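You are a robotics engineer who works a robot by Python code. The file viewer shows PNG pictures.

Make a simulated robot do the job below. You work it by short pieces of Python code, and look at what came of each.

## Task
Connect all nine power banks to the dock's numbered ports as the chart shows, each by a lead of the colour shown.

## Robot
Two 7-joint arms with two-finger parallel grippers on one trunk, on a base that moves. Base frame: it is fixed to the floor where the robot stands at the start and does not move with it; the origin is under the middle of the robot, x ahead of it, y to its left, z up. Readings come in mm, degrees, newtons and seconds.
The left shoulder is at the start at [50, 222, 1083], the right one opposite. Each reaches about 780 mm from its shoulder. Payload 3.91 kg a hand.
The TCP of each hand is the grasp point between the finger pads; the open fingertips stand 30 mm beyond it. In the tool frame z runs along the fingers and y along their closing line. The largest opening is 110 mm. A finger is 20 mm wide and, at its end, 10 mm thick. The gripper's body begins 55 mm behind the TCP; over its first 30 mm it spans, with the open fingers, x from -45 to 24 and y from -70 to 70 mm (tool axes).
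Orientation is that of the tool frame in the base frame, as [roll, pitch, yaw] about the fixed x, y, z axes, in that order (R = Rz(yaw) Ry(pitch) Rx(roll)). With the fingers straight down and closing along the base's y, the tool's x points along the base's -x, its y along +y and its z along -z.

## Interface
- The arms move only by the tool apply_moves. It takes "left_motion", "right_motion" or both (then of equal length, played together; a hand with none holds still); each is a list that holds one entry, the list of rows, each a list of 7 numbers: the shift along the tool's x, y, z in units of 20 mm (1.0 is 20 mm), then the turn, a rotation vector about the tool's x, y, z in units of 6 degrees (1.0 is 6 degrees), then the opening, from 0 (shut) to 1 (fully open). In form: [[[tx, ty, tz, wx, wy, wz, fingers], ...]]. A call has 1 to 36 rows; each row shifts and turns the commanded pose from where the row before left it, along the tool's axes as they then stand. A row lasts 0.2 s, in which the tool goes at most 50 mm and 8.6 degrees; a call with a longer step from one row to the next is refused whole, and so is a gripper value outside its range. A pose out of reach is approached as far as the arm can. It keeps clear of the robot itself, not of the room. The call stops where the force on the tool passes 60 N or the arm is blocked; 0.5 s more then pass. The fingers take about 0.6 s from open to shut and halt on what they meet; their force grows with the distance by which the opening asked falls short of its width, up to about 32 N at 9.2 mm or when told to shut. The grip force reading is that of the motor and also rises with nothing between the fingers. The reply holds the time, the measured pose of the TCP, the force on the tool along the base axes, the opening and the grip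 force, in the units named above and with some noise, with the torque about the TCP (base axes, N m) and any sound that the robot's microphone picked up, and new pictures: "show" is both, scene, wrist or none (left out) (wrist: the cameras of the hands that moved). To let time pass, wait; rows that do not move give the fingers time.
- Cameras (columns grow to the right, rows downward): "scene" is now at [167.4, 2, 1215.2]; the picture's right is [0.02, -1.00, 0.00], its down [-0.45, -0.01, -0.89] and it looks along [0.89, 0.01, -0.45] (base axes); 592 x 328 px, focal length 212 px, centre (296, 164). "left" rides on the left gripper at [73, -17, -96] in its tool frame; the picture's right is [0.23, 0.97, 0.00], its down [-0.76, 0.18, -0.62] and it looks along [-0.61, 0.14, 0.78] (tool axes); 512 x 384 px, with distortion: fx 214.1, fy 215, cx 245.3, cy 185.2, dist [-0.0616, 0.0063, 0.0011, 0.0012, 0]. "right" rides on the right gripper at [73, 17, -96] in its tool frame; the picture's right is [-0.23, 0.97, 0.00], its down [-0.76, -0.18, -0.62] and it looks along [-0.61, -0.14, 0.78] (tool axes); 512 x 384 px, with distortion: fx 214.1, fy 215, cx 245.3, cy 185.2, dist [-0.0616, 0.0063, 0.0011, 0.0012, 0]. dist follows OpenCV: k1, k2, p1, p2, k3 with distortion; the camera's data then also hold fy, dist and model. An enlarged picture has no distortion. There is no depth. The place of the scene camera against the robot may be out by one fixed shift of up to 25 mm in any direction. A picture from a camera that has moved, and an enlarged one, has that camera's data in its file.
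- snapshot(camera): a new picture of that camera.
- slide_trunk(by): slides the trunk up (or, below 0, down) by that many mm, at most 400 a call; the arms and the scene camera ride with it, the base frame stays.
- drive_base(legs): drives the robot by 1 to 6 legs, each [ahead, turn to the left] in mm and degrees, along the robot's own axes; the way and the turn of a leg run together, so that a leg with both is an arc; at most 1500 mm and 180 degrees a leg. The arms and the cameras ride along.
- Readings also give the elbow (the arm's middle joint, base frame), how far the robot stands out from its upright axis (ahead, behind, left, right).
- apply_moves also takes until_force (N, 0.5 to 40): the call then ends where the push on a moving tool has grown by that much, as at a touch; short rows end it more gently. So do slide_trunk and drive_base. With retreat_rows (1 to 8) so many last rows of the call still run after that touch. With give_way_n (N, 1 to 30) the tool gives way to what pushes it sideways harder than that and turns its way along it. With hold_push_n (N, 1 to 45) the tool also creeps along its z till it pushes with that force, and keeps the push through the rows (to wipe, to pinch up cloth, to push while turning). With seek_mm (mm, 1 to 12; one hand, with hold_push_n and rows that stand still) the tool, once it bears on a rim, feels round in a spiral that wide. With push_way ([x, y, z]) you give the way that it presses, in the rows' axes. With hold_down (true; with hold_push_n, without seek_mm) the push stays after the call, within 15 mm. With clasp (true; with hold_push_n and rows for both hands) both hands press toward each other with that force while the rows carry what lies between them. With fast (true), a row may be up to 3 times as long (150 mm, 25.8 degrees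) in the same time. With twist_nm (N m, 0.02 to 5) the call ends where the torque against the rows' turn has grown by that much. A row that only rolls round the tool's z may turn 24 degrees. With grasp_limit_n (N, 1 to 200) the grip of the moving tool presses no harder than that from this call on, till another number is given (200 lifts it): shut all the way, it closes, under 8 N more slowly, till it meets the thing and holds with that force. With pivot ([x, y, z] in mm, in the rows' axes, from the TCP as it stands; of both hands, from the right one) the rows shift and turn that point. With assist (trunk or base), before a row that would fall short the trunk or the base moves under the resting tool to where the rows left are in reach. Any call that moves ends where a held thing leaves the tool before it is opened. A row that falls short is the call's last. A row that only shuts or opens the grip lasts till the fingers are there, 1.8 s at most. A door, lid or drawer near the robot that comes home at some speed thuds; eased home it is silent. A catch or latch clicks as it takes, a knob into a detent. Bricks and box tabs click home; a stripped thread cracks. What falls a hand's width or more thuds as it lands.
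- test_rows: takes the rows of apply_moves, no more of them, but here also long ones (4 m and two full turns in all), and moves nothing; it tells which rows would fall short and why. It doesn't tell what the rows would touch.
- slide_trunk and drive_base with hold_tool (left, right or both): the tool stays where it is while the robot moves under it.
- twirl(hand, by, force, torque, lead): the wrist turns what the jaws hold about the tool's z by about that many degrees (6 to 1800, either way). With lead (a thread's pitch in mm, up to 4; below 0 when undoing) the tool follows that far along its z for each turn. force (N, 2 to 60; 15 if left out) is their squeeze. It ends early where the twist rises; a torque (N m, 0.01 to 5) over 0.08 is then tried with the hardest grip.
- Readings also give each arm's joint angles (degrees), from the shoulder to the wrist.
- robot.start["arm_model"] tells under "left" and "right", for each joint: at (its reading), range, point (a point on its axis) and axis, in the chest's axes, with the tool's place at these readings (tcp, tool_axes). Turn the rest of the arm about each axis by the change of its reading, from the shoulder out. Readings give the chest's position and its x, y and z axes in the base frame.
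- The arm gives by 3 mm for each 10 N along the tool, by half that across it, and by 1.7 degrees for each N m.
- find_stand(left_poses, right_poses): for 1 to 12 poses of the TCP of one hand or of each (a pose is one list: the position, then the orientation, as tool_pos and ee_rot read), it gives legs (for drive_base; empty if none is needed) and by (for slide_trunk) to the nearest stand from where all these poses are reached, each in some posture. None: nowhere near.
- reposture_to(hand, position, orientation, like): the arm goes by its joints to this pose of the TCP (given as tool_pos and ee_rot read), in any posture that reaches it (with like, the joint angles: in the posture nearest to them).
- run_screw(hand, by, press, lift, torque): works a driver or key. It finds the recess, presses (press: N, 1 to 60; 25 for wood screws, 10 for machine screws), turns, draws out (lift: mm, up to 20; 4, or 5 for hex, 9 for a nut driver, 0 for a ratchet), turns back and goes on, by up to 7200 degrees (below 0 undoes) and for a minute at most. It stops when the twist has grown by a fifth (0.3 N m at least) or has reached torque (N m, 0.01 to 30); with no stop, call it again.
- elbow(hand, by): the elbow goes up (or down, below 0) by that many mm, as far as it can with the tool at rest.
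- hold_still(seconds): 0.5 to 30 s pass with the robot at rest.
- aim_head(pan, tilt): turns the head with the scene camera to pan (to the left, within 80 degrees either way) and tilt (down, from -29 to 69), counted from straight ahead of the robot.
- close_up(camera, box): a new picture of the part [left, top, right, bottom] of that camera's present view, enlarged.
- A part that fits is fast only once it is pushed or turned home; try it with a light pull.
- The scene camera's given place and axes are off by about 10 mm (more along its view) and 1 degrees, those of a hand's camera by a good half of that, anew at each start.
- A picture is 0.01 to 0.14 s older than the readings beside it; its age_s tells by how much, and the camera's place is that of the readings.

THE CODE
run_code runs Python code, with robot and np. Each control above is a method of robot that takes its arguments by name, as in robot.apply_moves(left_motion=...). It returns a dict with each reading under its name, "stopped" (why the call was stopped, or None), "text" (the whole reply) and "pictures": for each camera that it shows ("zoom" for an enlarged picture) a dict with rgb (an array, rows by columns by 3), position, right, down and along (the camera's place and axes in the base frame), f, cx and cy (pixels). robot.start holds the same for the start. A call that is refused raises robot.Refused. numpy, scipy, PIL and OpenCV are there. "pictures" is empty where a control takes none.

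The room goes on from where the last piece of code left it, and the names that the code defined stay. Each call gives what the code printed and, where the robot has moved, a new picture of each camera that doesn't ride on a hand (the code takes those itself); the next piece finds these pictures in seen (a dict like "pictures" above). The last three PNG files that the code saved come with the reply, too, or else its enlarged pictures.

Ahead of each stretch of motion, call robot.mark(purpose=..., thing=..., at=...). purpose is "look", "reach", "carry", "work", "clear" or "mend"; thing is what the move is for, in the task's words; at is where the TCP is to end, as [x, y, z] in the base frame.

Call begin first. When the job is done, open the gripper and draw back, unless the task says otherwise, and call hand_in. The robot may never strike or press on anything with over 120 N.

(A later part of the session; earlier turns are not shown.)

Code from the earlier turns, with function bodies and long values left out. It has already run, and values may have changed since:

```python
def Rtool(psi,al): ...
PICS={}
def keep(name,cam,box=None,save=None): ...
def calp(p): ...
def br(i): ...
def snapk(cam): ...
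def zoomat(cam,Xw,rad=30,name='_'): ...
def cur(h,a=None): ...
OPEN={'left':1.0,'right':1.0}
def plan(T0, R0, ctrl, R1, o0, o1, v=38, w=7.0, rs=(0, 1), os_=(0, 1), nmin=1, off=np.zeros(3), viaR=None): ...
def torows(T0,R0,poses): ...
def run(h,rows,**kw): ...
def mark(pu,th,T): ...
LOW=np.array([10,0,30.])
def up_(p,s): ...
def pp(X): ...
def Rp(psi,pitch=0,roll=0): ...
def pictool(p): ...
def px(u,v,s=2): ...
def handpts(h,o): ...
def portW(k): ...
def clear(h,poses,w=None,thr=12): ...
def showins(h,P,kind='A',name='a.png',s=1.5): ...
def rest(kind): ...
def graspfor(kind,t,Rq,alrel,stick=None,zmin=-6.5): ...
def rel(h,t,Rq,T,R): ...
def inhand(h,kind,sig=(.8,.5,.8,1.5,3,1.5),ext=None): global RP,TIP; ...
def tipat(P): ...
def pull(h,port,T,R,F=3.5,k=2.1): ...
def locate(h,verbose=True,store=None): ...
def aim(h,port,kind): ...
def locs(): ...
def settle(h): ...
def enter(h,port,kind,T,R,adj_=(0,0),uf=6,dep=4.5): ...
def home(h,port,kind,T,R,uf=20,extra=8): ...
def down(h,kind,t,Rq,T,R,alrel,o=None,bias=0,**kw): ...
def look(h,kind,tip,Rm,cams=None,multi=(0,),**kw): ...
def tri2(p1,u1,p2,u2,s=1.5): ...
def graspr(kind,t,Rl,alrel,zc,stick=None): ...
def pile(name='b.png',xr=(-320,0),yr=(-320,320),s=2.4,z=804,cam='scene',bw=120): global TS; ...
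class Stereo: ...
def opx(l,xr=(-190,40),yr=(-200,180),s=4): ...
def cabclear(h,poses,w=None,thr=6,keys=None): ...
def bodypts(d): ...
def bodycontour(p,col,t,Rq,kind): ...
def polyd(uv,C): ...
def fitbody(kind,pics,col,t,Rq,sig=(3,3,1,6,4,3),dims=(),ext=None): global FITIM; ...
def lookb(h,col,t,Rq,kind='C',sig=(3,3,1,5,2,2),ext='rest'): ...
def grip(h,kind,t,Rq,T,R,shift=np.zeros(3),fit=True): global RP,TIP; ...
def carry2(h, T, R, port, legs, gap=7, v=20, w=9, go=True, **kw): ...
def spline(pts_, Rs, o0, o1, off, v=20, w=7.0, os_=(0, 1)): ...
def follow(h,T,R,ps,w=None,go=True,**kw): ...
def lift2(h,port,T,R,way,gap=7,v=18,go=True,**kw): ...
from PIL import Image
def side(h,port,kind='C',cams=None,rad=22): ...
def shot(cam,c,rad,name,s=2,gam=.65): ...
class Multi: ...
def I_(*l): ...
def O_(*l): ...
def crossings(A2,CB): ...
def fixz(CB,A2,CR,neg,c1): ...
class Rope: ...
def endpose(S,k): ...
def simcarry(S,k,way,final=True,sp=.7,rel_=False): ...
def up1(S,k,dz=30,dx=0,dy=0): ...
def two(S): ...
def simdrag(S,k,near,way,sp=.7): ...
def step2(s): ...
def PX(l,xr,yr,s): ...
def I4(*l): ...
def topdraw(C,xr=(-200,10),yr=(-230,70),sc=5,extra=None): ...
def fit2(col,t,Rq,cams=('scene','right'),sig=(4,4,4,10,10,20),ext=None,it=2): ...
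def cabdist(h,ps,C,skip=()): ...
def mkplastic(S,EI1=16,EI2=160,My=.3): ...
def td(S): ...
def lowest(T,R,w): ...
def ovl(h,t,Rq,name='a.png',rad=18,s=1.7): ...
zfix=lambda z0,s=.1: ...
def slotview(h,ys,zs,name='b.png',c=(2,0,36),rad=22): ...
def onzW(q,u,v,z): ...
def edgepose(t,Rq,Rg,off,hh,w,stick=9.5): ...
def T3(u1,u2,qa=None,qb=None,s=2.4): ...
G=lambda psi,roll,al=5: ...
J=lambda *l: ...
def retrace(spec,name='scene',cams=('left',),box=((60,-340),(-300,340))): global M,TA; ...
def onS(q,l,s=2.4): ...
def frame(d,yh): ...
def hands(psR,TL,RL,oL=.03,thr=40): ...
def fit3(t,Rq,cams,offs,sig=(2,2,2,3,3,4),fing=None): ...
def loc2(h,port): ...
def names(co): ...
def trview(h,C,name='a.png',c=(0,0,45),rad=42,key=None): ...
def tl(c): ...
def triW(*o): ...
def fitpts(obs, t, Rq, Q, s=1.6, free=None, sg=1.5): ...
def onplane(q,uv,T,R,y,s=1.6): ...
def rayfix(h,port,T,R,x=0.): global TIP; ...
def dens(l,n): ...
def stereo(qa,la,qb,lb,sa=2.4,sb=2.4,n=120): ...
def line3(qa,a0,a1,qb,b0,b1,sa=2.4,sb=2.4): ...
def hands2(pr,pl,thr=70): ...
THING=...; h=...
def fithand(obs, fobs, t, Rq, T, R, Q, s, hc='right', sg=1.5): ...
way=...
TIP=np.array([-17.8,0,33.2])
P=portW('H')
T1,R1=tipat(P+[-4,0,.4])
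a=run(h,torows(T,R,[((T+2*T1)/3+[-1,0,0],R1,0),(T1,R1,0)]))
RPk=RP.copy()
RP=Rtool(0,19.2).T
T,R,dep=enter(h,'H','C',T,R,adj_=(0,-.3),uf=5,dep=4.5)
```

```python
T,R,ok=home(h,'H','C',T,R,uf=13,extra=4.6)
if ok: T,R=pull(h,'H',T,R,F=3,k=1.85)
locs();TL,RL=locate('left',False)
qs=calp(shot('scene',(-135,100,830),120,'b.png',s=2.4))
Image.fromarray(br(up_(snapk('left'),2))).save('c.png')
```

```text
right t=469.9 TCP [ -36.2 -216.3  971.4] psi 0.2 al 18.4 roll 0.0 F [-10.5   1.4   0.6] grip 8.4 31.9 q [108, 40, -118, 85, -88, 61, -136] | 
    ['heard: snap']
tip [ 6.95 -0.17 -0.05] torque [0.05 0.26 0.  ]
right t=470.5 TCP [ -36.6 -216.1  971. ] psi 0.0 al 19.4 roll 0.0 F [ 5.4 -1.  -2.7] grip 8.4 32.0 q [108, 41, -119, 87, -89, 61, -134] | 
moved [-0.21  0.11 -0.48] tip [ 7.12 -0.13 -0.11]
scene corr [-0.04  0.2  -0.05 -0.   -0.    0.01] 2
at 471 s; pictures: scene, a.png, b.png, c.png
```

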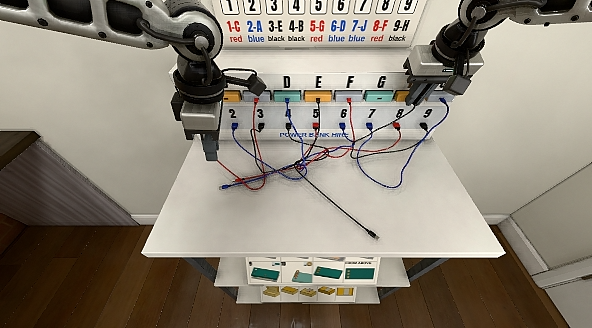

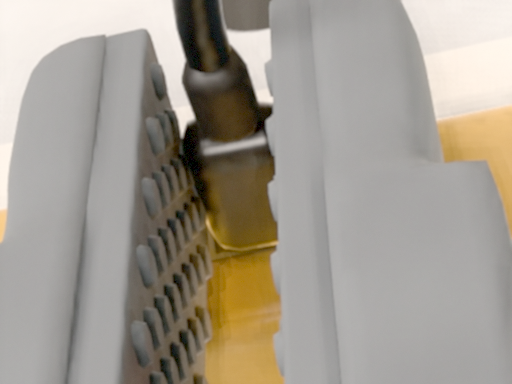

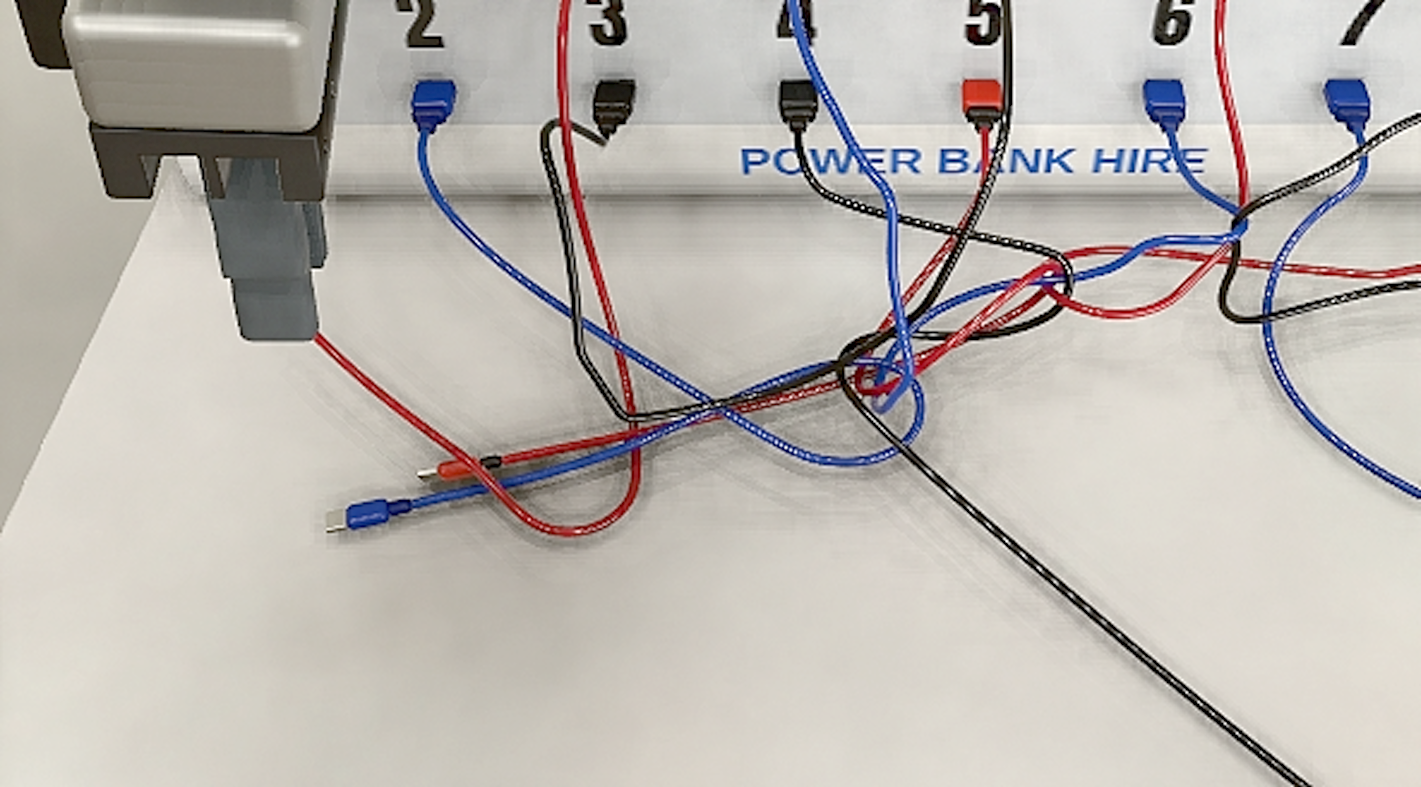

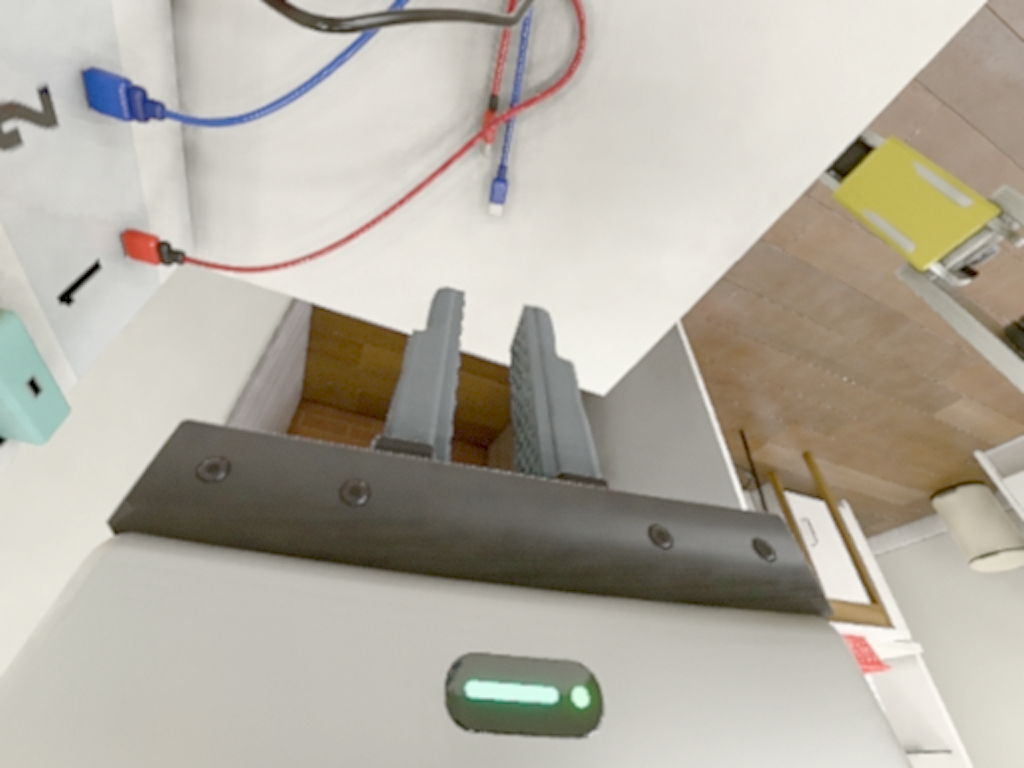

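```python
T,R=pictool(snapk(h))
pre=[(T+[1.8,0,0],R,.17),(T-R[:,2]*7+[0,0,0],R,.2),(T-R[:,2]*24+[-2,0,0],R,.2),(T-R[:,2]*45+[-12,4,0],R,.2),(T-R[:,2]*55+[-28,10,0],R,.2)]
mark('clear',THING,pre[-1][0]);a=follow(h,T,R,pre)
locs();TR,RR=locate('right')
qs=calp(shot('scene',(-135,15,835),48,'a.png',s=2.4))
shot('scene',(-60,-180,900),120,'b.png',s=1.8)
qr=calp(keep('_','right',[300,0,512,159]));Image.fromarray(br(up_(PICS['_'],2.4))).save('c.png')
```

```text
clearance {('fing', 'banks'): (-0.3, 0), ('fing', 'H'): (4.2, 0)} of 5
right t=472.0 TCP [ -89.  -207.8 1024.2] psi -0.1 al 19.3 roll -0.0 F [ 0.4 -0.3  0.1] grip 22.3 0.1 q [117, 47, -117, 100, -89, 68, -128] | 
scene corr [-0.01  0.17 -0.03 -0.    0.   -0.  ] 2
locate right ['G'] corr [ 0.06  0.79  0.09 -0.01  0.    0.  ] res 0.1 TCP [ -88.37 -207.49 1022.72]
at 472 s; pictures: scene, a.png, b.png, c.png
```

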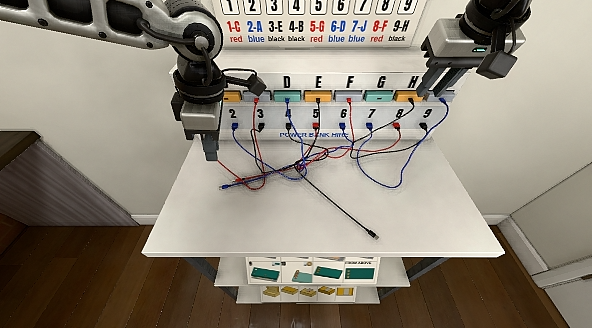

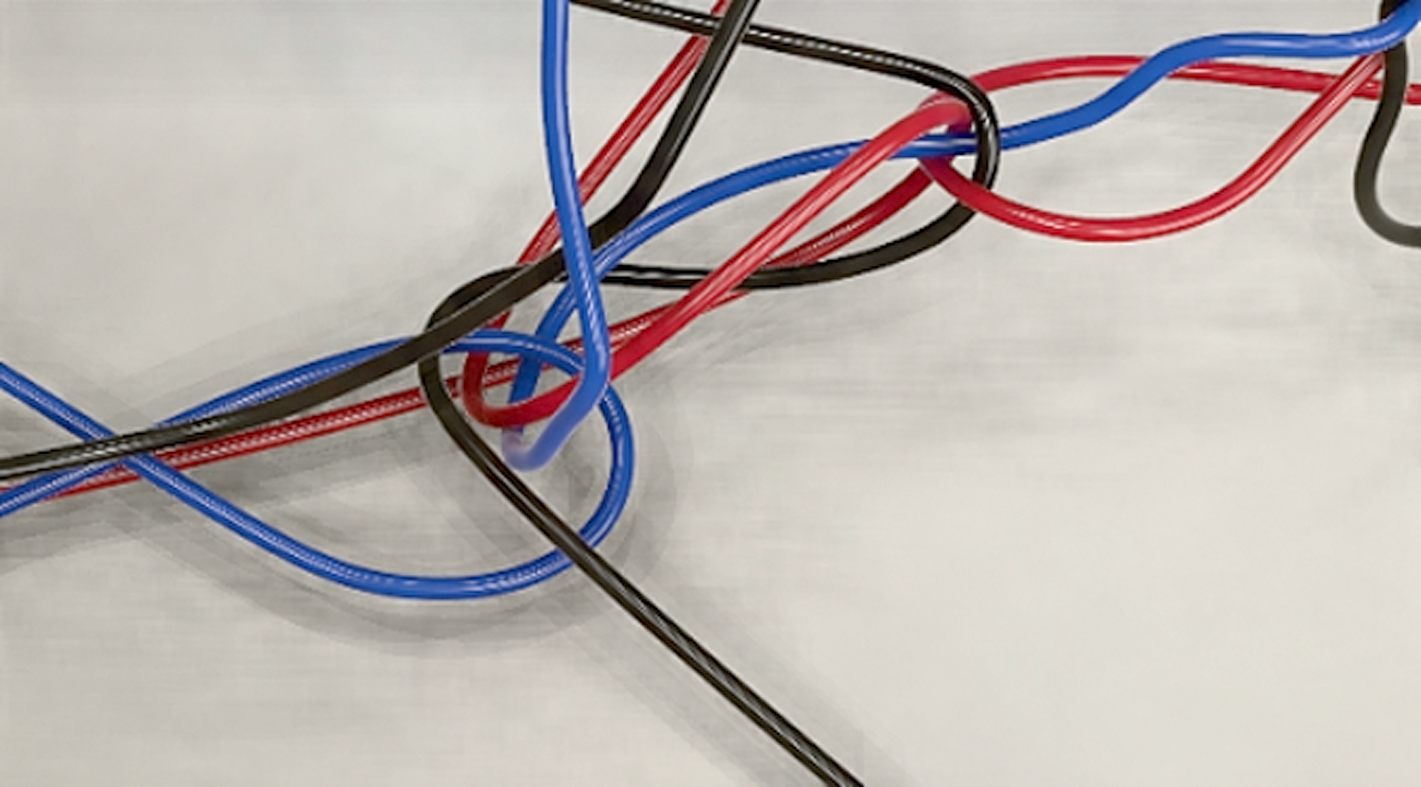

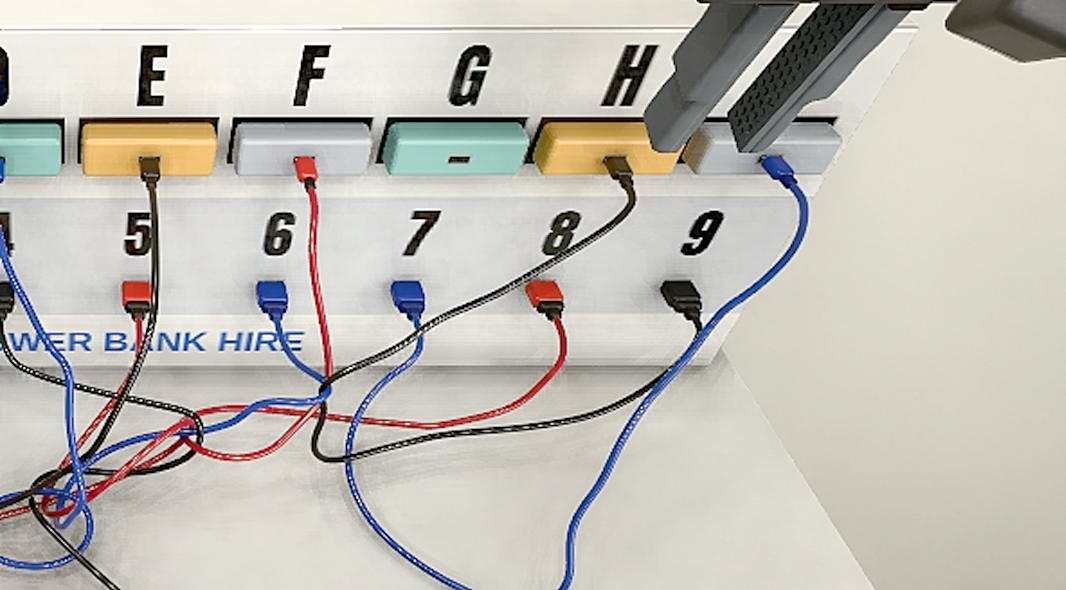

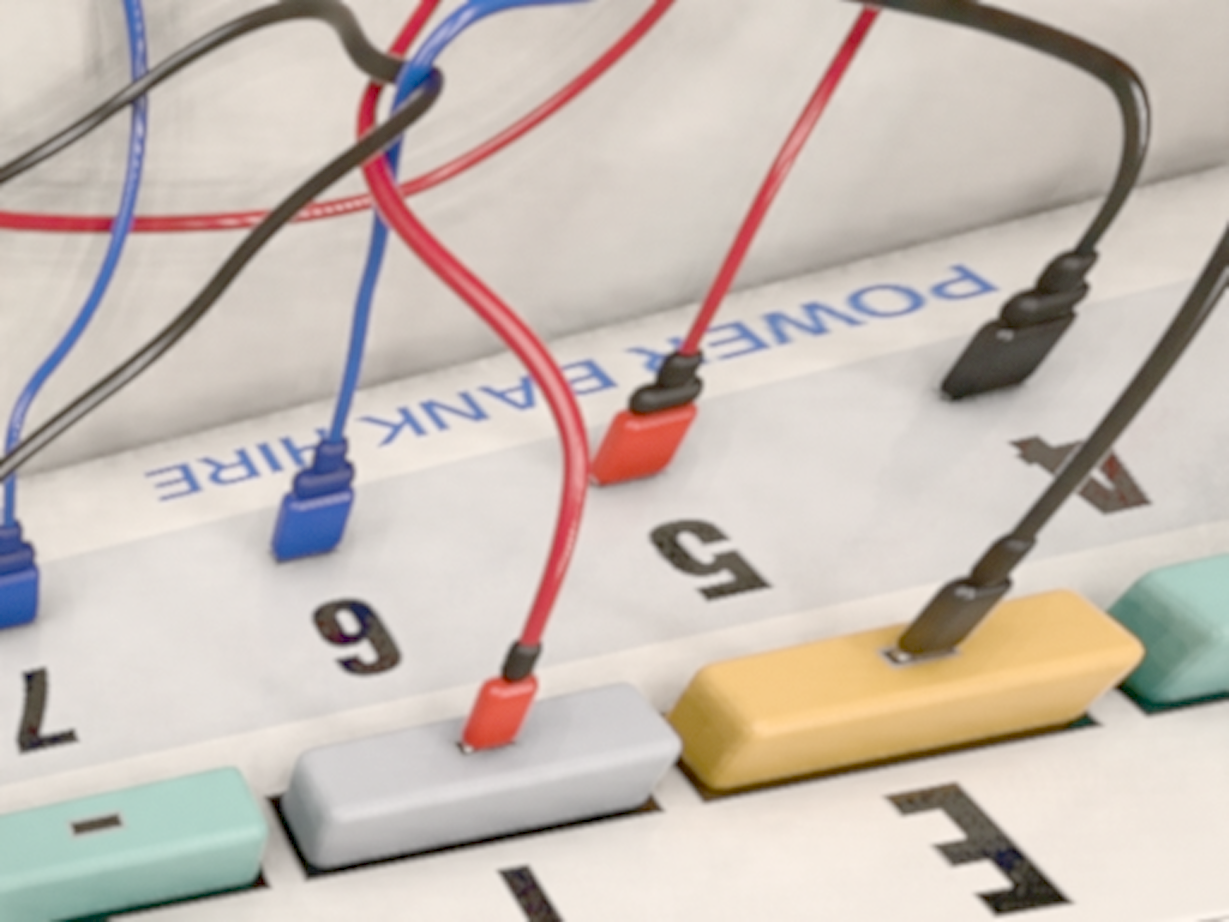

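```python
h='left';T,R=locate(h);THING="port 2's blue plug"
qs=calp(shot('scene',(-135,100,860),130,'b.png',s=2.4));ql=calp(snapk('left'))
tp,e=triW((calp(zoomat('scene',np.array([-135,100,830.]),120)),*px(328,522,2.4)),(ql,*px(495,215)));print(tp,e)
t,Rq=look(h,'C',np.r_[tp[:2],802.8],Rp(102,2,0),cams=['scene','left'],multi=(0,1.5,-1.5,(0,1.5),(0,-1.5)),sig=(2,2,1,3,3,5),ext=rest('C'))
Tg,Rg,zc=graspfor('C',t,Rq,15);A=handpts('left',.2)['cam']@Rg.T+Tg;print(Tg,A.min(0),A.max(0))
qr=calp(keep('_','right',[330,0,512,136]));Image.fromarray(br(up_(PICS['_'],2.))).save('c.png')
```

```text
locate left ['A'] corr [-0.    0.36 -0.02 -0.   -0.   -0.01] res 0.0 TCP [-165.33  210.9   943.69]
[-170.99  233.39  804.1 ] [0.1, 0.1]
fit C tip [-170.46  234.07  802.69] psi,pitch(down+),roll [103.42   2.65  -2.88] centre z 803.32 good 85/109 {}
[-164.78  210.25  832.24] [-144.99   85.43  895.96] [-97.06 136.38 939.81]
at 472 s; pictures: b.png, a.png, c.png
```

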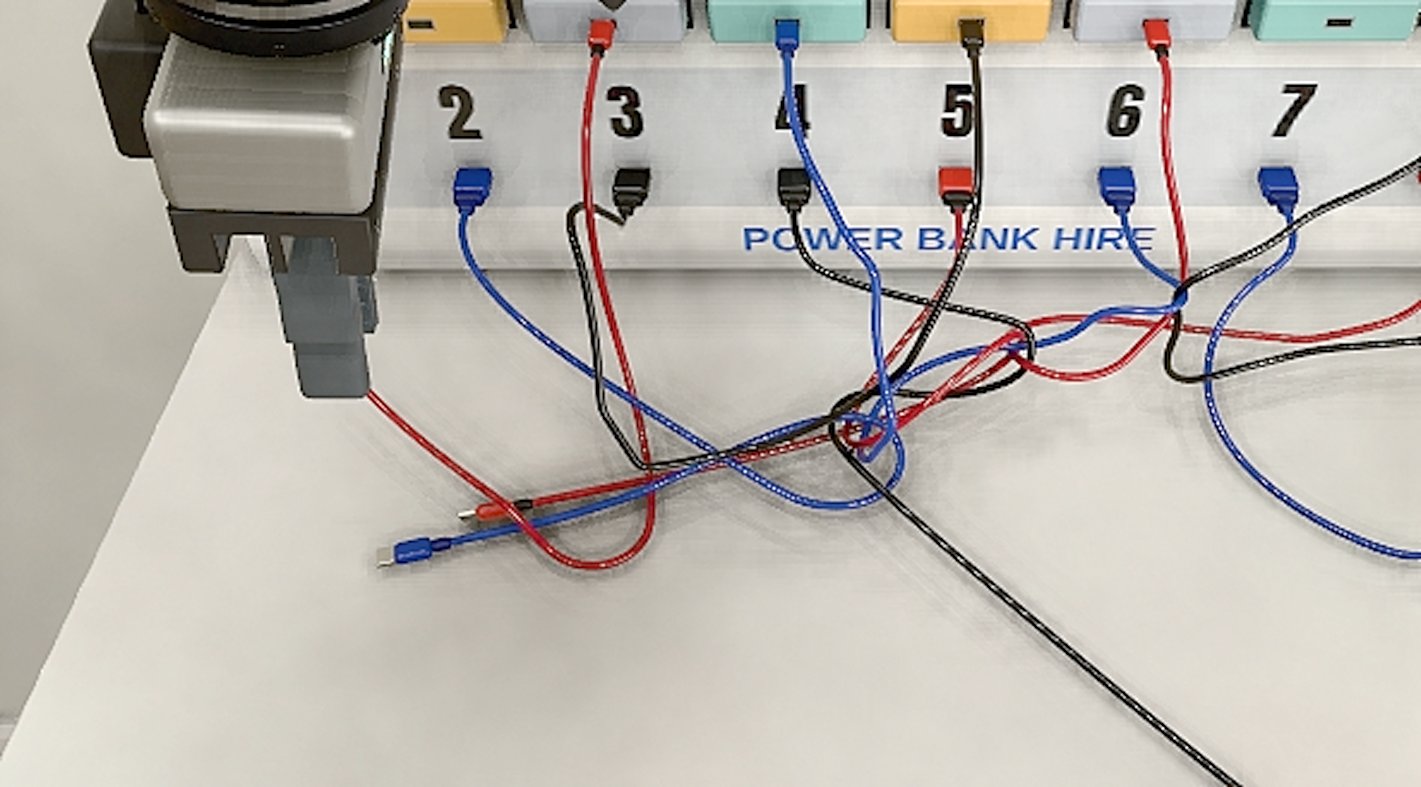

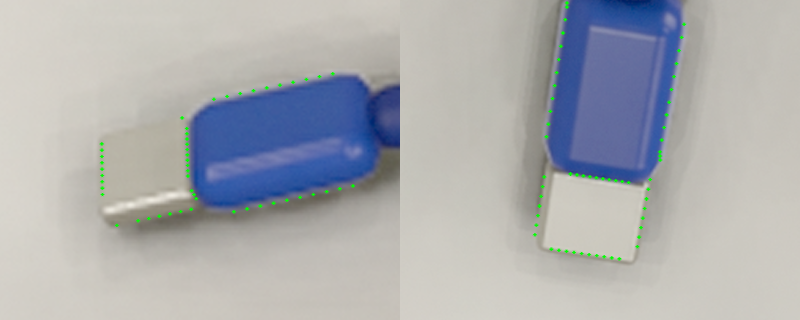

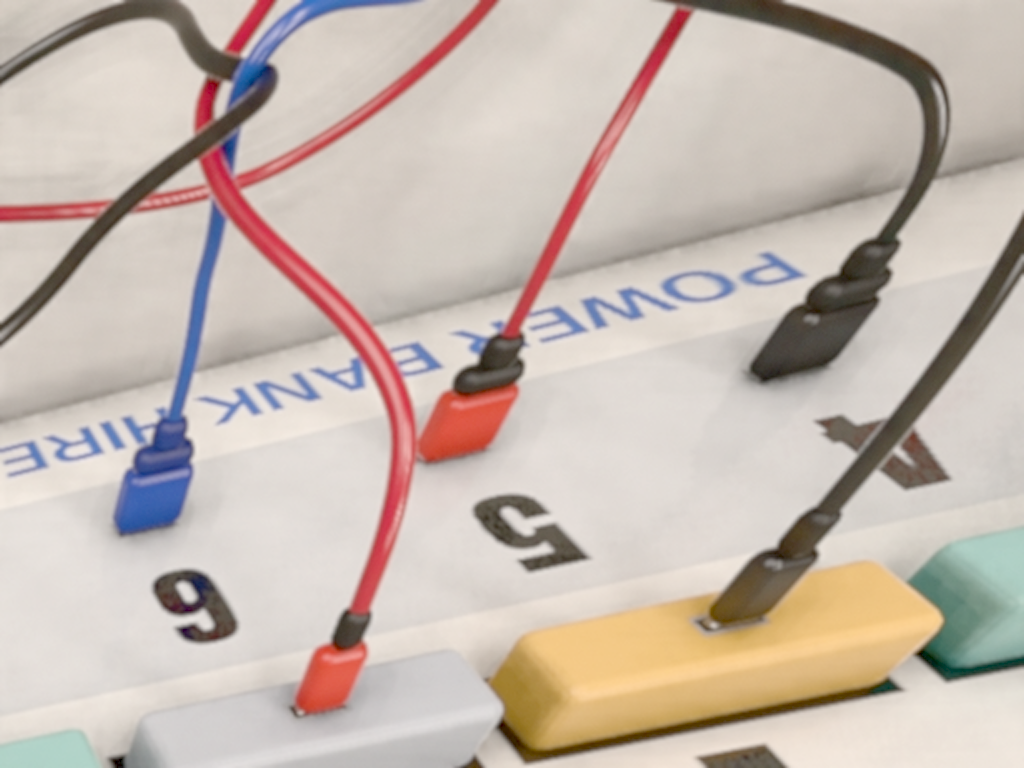

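```python
mark('reach',THING,Tg)
ps=plan(T,R,[Tg+[0,0,60],Tg+[0,0,20]],Rg,OPEN[h],.17,v=22,w=3)
a=follow(h,T,R,ps);T,R=locate(h)
t,Rq=look(h,'C',t,Rq,multi=(0,1.2,-1.2,(0,1.2),(0,-1.2)),sig=(2,2,1,3,3,3),ext=rest('C'));rel(h,t,Rq,T,R)
T,R,t,Rq=down(h,'C',t,Rq,T,R,16,o=.165,stick=8.7)
locs();shot('scene',(-135,160,860),90,'b.png',s=2)
```

```text
clearance {} of 6
left t=473.6 TCP [-165.9  211.3  850.2] psi 103.4 al 12.6 roll 0.0 F [0.1 0.4 0.7] grip 19.5 0.0 q [99, 30, -126, 95, -87, 70, -14] | 
locate left [] corr [0. 0. 0. 0. 0. 0.] res 0.0 TCP [-167.27  211.56  851.71]
fit C tip [-172.39  235.46  803.09] psi,pitch(down+),roll [104.66  -0.76  -1.04] centre z 802.91 good 54/56 {}
low corner in plug frame [-27.45   0.87  17.55] front corner [-7.87  0.36 21.61] low z 820.3 rel [ -1.49 -11.73   1.08]
zc -1.92029917606844
left t=476.0 TCP [-162.7  210.   831.6] psi 104.6 al 16.5 roll 0.0 F [ 0.1 -0.2  0.4] grip 19.5 0.0 q [96, 26, -126, 91, -89, 73, -12] | stopped in row 10 (left hand): the force on the tool changed by as muc
touch off by -0.35
fit C tip [-171.23  234.06  802.57] psi,pitch(down+),roll [104.25  -0.09  -0.04] centre z 802.55 good 53/57 {}
low corner in plug frame [-28.45  -1.15  -1.52] front corner [-9.27 -1.04  4.16] low z 801.0 rel [  0.32 -16.51   0.04]
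scene corr [ 0.    0.18  0.05 -0.   -0.    0.  ] 1
at 476 s; pictures: scene, a.png, b.png
```

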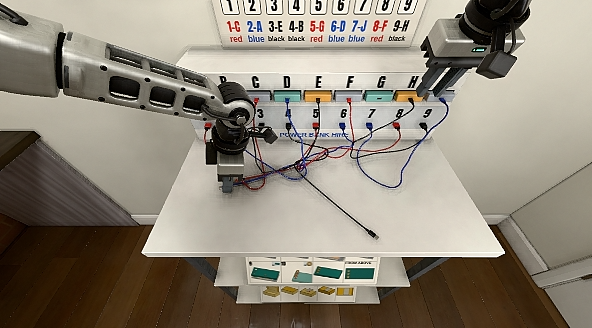

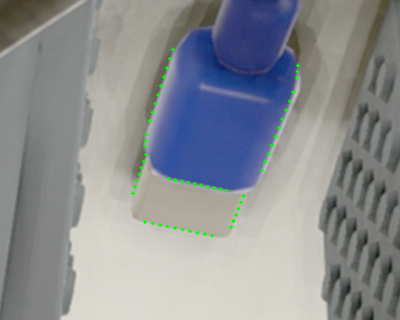

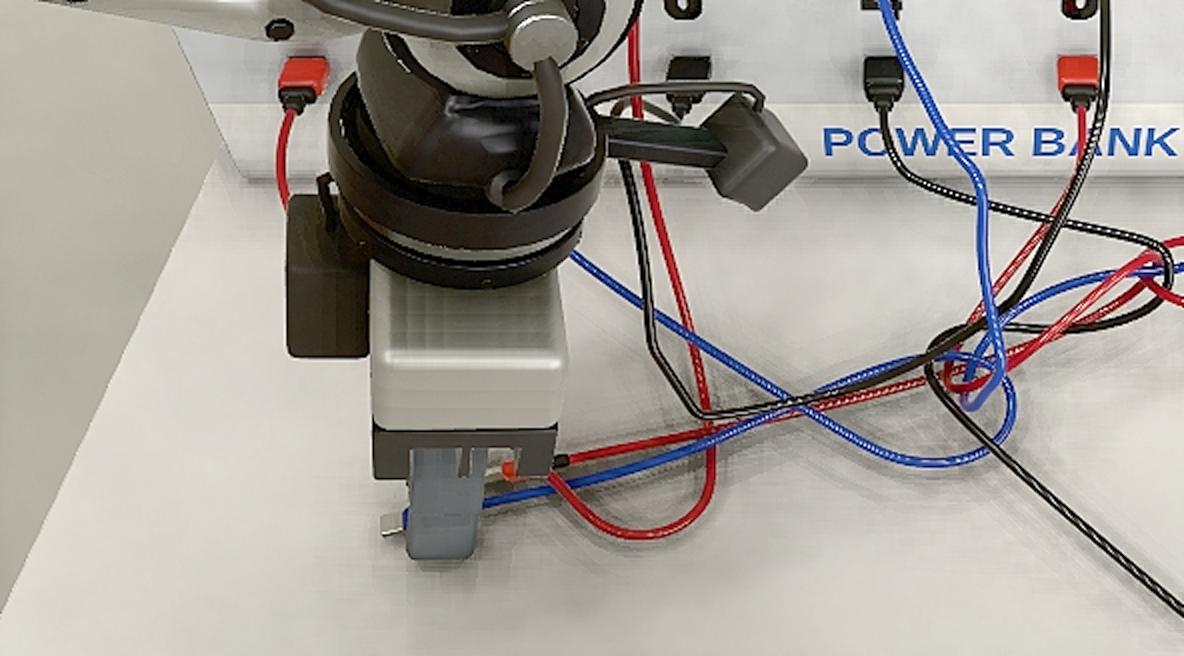

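```python
Tg,Rg,zc=graspfor('C',t,Rq,5.5,stick=8.7);Tg[2]+=((T+R@LOW)[2]-.2)-(Tg+Rg@LOW)[2]
rel(h,t,Rq,Tg,Rg)
RP=Rtool(0,5.5).T;TIP=Rg.T@(t-Tg);T1,R1=tipat(portW('A')+[6.5,0,0]);clear(h,[(T1,R1,0)],9,thr=40)
ps=plan(T,R,[(Tg+Rg@LOW)],Rg,.165,.15,v=5,w=4.5,off=LOW)
a=run(h,torows(T,R,ps));settle(h);T,R=locate(h,False)
t,Rq=look(h,'C',t,Rq,multi=(0,1.2,-1.2,(0,1.2),(0,-1.2)),sig=(2,2,1,3,3,3),ext=rest('C'));rel(h,t,Rq,T,R)
shot('scene',t+Rq@[-14,0,5],22,'b.png',s=1.5)
```

```text
low corner in plug frame [-28.61   0.    -1.72] front corner [-8.7 -0.   0.2] low z 800.8 rel [-0.   -5.5   0.04]
clearance {('body', 'dock'): (36.5, 0), ('hous', 'dock'): (35.0, 0), ('fing', 'dock'): (18.2, 0), ('fing', 'banks'): (2.2, 0)} of 1
left t=477.0 TCP [-165.7  216.3  830.2] psi 104.6 al 5.9 roll -0.1 F [-0.6  0.7 -0.2] grip 16.6 0.0 q [96, 34, -125, 96, -90, 64, -15] | 
fit C tip [-170.75  233.83  802.58] psi,pitch(down+),roll [103.45  -0.32   0.47] centre z 802.50 good 51/53 {}
low corner in plug frame [-28.22  -0.05  -0.98] front corner [-8.32  0.37  0.91] low z 801.4 rel [ 1.2  -5.42 -0.49]
at 477 s; pictures: scene, a.png, b.png
```

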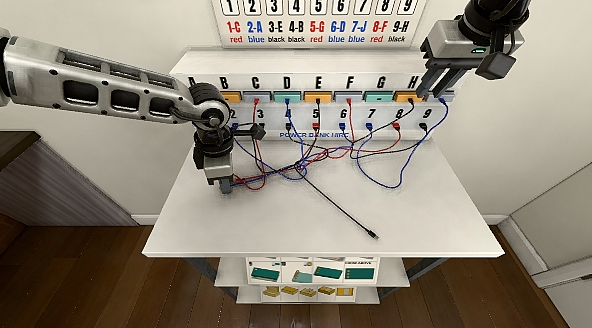

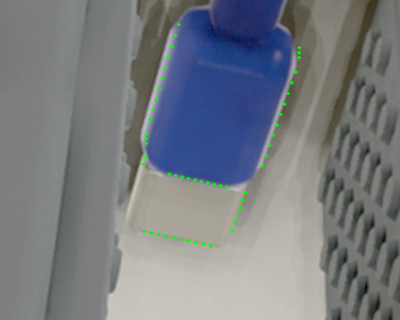

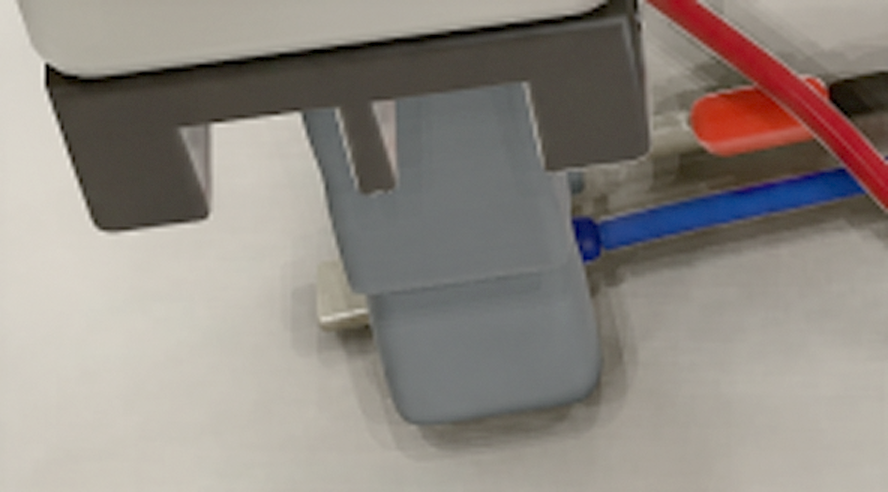

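```python
T,R=grip(h,'C',t,Rq,T,R,shift=Rq@[-.3,0,-.4]);print(TIP)
shot('scene',t+Rq@[-14,0,5],22,'b.png',s=1.5)
```

```text
left t=477.5 TCP [-165.7  216.2  830. ] psi 104.6 al 5.9 roll -0.1 F [-0.9  0.3  2.4] grip 8.4 32.6 q [96, 34, -125, 96, -90, 64, -15] | 
fit C tip [-171.53  233.87  802.88] psi,pitch(down+),roll [104.26  -0.77   0.06] centre z 802.69 good 12/12 {}
low corner in plug frame [-28.59  -0.31  -1.28] front corner [-8.67 -0.18  0.44] low z 801.2 rel [ 0.36 -4.96 -0.08]
[-18.6    0.13  31.19]
at 478 s; pictures: scene, a.png, b.png
```

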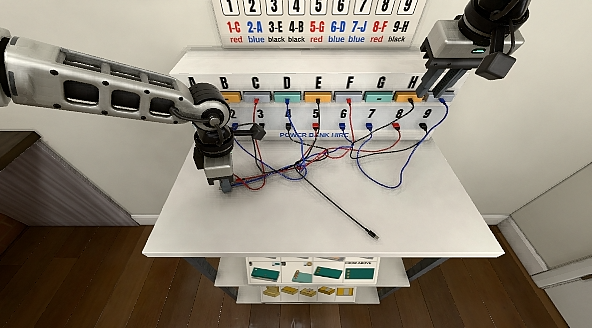

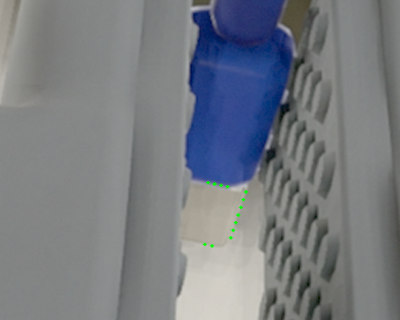

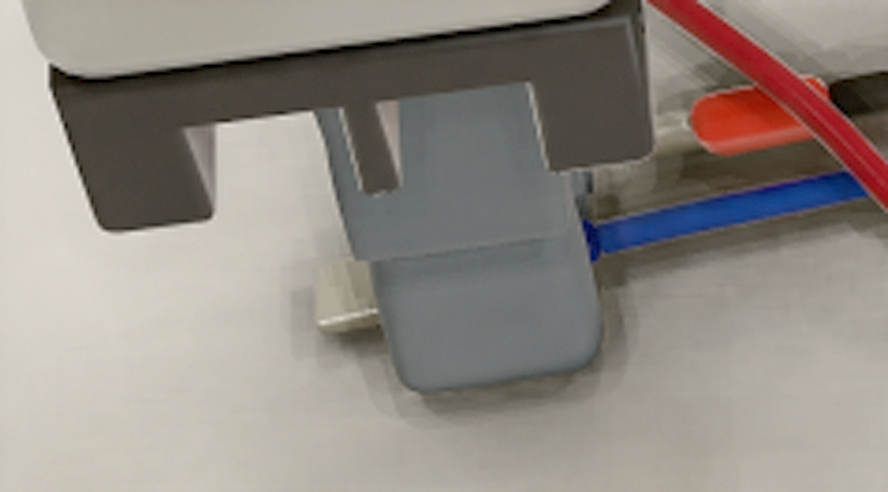

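```python
TIP=np.array([-18.3,0.1,30.8]);RP=Rtool(0,5.6).T;RT=RP.T
way=[((-170,240,835),Rp(100,-5,0)@RT),((-148,272,895),Rp(70,-8,0)@RT),((-100,290,938),Rp(28,-3,0)@RT),((-55,288,946),Rp(4,0,0)@RT)]
a=lift2(h,'A',T,R,way,gap=8,v=18,until_force=4.5)
if a:
    T,R=loc2(h,'A');print(T+R@TIP-portW('A'))
    locs();qs=calp(shot('scene',(-110,110,860),135,'b.png',s=2.4))
    if not a['stopped']: showins(h,portW('A'),'C',name='c.png',s=1.5)
```

```text
clearance {} of 18
left t=487.7 TCP [-43.8 287.7 972.1] psi -0.2 al 5.9 roll -0.2 F [ 0.2 -1.4  0.1] grip 8.3 31.8 q [105, 38, -115, 72, -77, 74, -150] | 
locate left ['B'] corr [ 0.15  0.27  0.09 -0.    0.   -0.  ] res 0.0 TCP [-44.52 287.91 972.41]
[-7.12  0.31 -1.17]
scene corr [-0.06  0.06  0.07 -0.   -0.01  0.03] 2
at 488 s; pictures: scene, b.png, c.png
```

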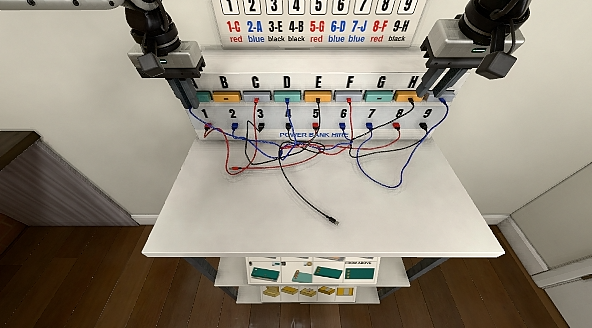

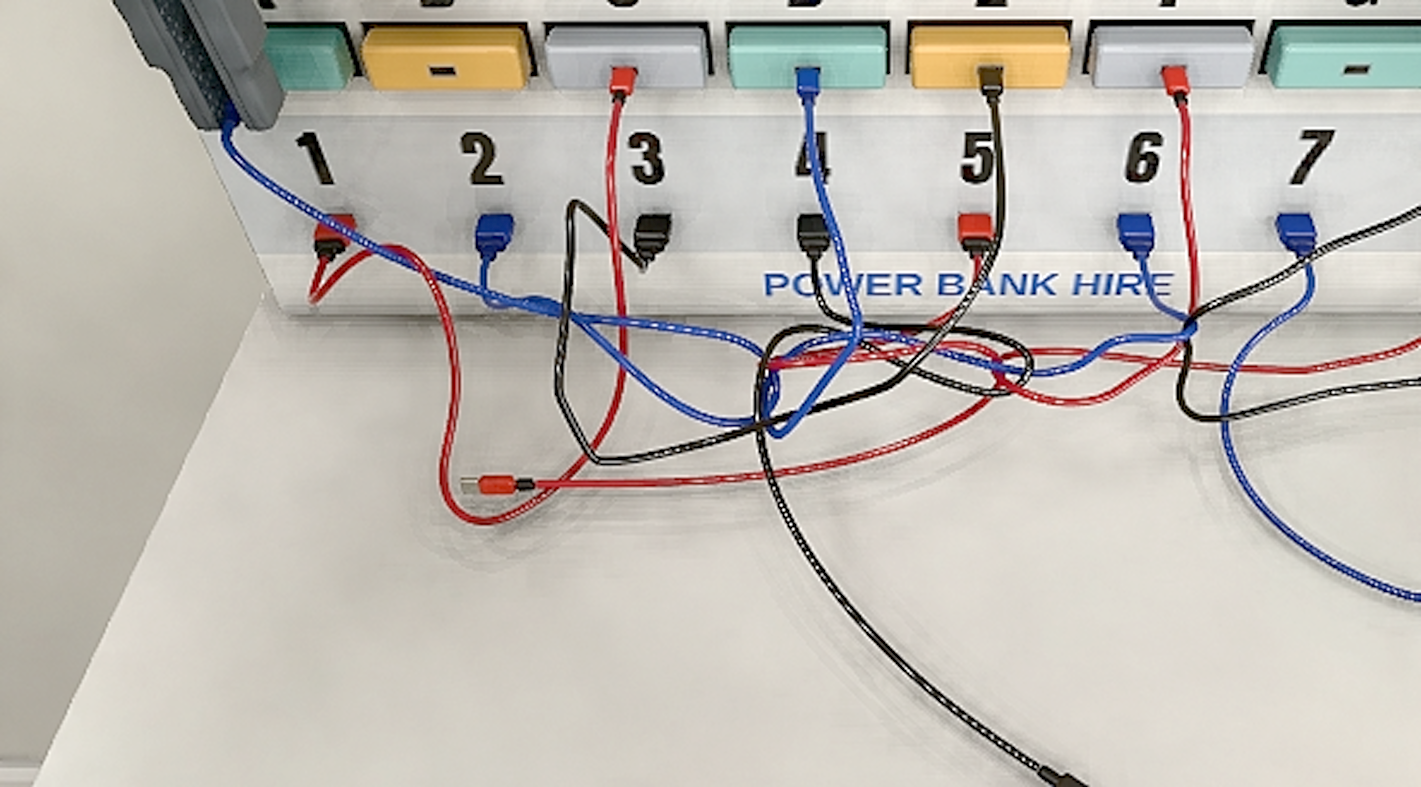

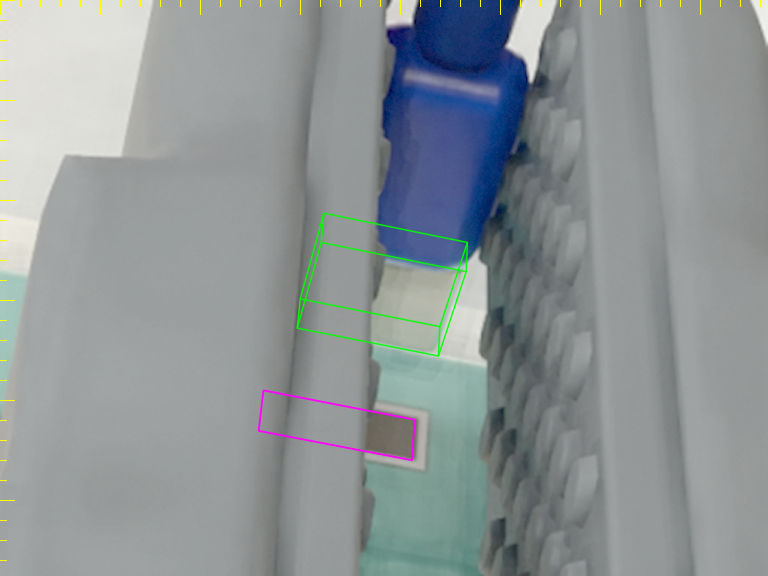

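```python
P=portW('A');T1,R1=tipat(P+[-3.3,0,.3])
mark('work',THING+' into A',T1+[9.8,0,0])
a=run(h,torows(T,R,[((T+2*T1)/3+[-.5,0,0],R1,0),(T1,R1,0)]));settle(h)
RPk=RP.copy()
T,R=aim(h,'A','C');print(TIP);RP=RPk
showins(h,P,'C',name='c.png',s=1.5)
print([np.round(cur(h,robot.snapshot(camera=h))[0],1) for i in range(4)])
```

```text
left t=488.7 TCP [-41.  288.8 974.5] psi -0.1 al 5.3 roll -0.2 F [-0.9 -1.  -0.4] grip 8.3 32.1 q [105, 37, -115, 70, -76, 75, -151] | 
locate left ['B'] corr [ 0.72  0.01  0.27 -0.    0.01  0.  ] res 0.1 TCP [-41.09 288.73 975.05]
port offset y 1.08 z 1.22 (spread 0.22 1.38)
port offset y -0.78 z -1.20 (spread 0.04 2.66)
fit C tip [-20.   288.41 946.11] psi,pitch(down+),roll [ 0.38 -1.05 -0.15] centre z 945.86 good 12/13 {}
low corner in plug frame [-28.28   0.1   -1.36] front corner [-8.33 -0.06  0.14] low z 944.2 rel [-0.45 -4.3  -0.09]
tip [-3.97  0.85  1.28] [ 0.38 -1.05 -0.15]
[-18.3    0.12  30.76]
Traceback (most recent call last):
  File "code357", line 7, in <module>
    print([np.round(cur(h,robot.snapshot(camera=h))[0],1) for i in range(4)])
                    ~~~^^^^^^^^^^^^^^^^^^^^^^^^^^^^
  File "code25", line 9, in cur
    T,R=toolpose(a or LAST,h);return toW(T),RW.T@R
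        ~~~~~~~~^^^^^^^^^^^^^
  File "code20", line 3, in toolpose
    return np.array(a[h+'_tool_pos'],float),Rot.from_euler('xyz',a[h+'_ee_rot'],degrees=True).as_matrix()
                    ~^^^^^^^^^^^^^^^
KeyError: 'left_tool_pos'
at 489 s; pictures: scene, a.png, c.png
```

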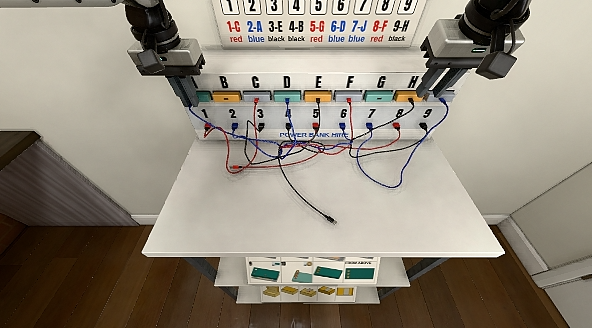

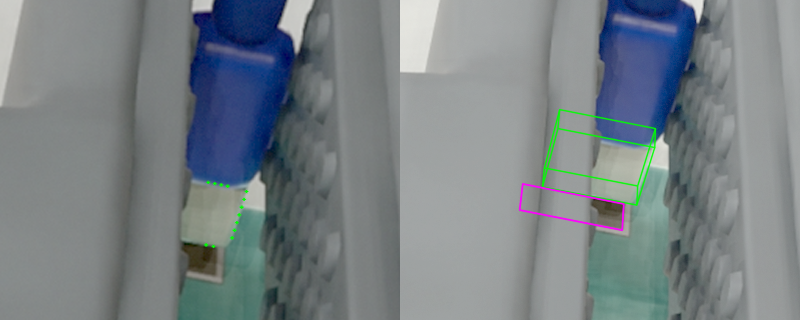

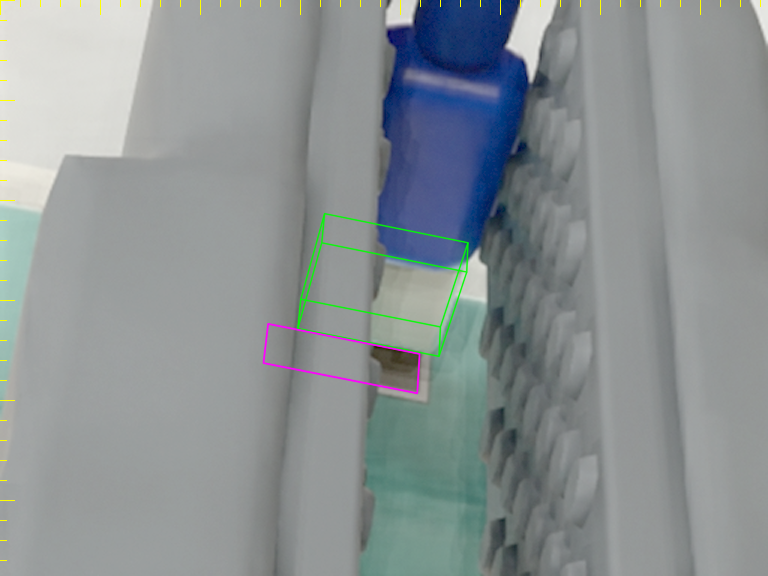

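```python
RP=Rtool(0,5.3).T
T,R=pictool(snapk(h))
T,R,dep=enter(h,'A','C',T,R,adj_=(.15,.15),uf=5,dep=4)
```

```text
left t=490.0 TCP [-37.7 286.  972.9] psi -0.1 al 5.4 roll 0.2 F [-0.5 -1.3  2.3] grip 8.3 31.9 q [105, 37, -115, 70, -76, 75, -151] | stopped in row 3 (left hand): the force on the tool changed by as much
tip [-1.38 -1.03  0.15]
at 490 s; pictures: scene, b.png
```

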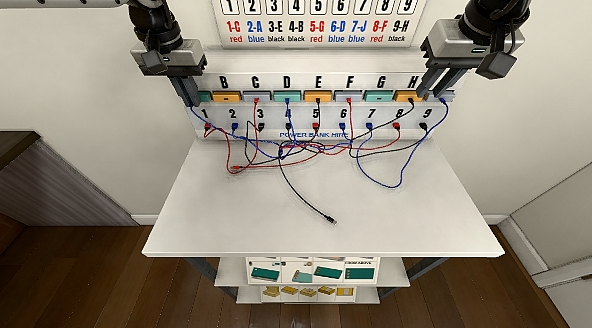

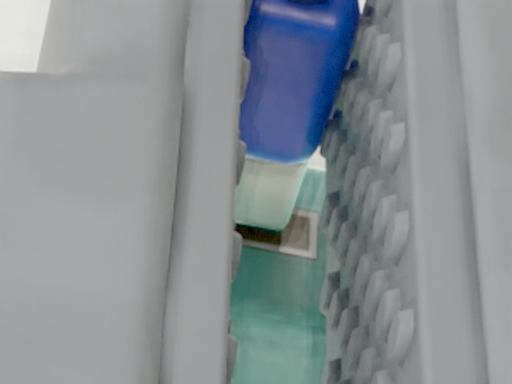

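```python
T,R=loc2(h,'A');RPk=RP.copy();T,R=inhand(h,'C');RP=RPk;print(TIP)
TIP0=TIP.copy();rayfix(h,'A',T,R,-.05)
showins(h,P,'C',name='c.png',s=2)
```

```text
locate left ['B'] corr [-0.1  -0.34 -0.08  0.   -0.    0.  ] res 0.0 TCP [-38.62 286.25 973.82]
fit C tip [-17.33 286.51 945.15] psi,pitch(down+),roll [-0.06 -1.96  0.31] centre z 944.68 good 13/13 {}
low corner in plug frame [-28.4   -0.16  -1.18] front corner [-8.43 -0.16  0.08] low z 943.0 rel [-0.   -3.6  -0.07]
[-18.41   0.16  30.61]
along ray 1.9051393621290587 tip [-0.05 -0.84 -1.1 ]
at 490 s; pictures: a.png, c.png
```

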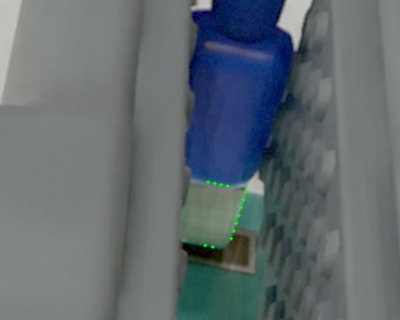

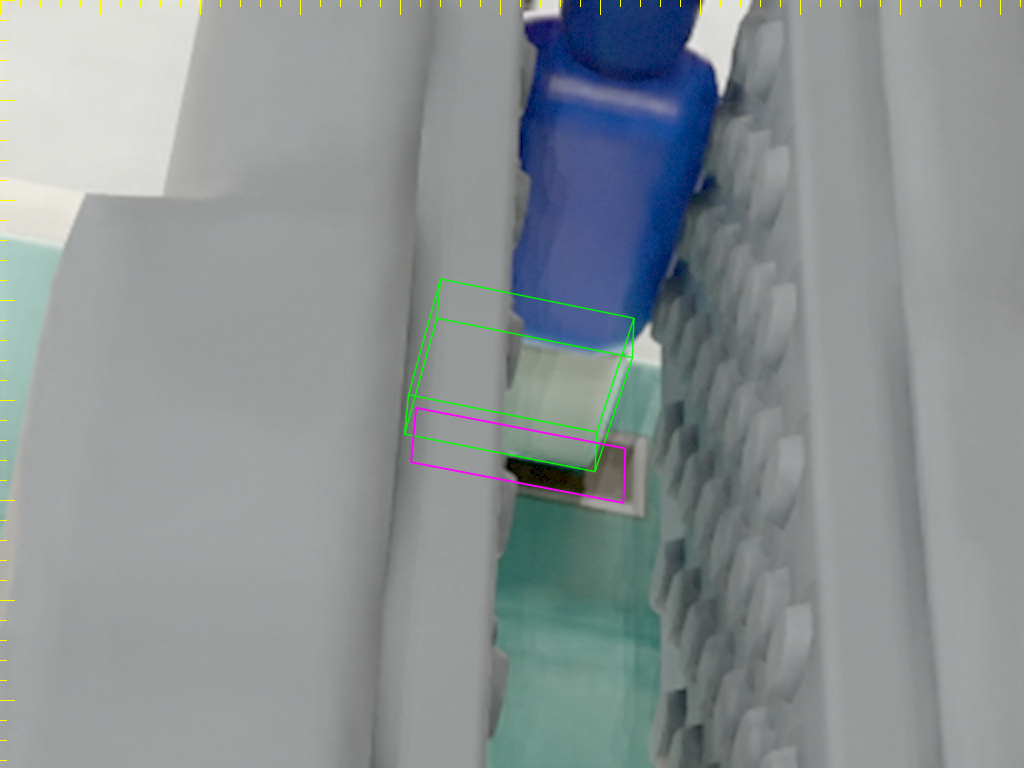

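```python
RP=Rtool(0,4.8).T
T1,R1=tipat(P+[-1.6,.35,.5])
a=run(h,torows(T,R,[(T+[-1.5,.3,.4],R1,0),(T1,R1,0)]));settle(h)
T,R=loc2(h,'A');print(T+R@TIP-P)
showins(h,P,'C',name='c.png',s=2)
```

```text
left t=490.8 TCP [-38.4 289.2 975.2] psi -0.1 al 4.5 roll 0.2 F [-0.4 -0.8 -0.2] grip 8.3 32.5 q [104, 36, -115, 69, -76, 76, -152] | 
locate left ['B'] corr [ 1.22  0.47  0.41 -0.01  0.01 -0.  ] res 0.1 TCP [-39.65 288.86 975.54]
[-1.66  1.78  0.18]
at 491 s; pictures: scene, c.png
```

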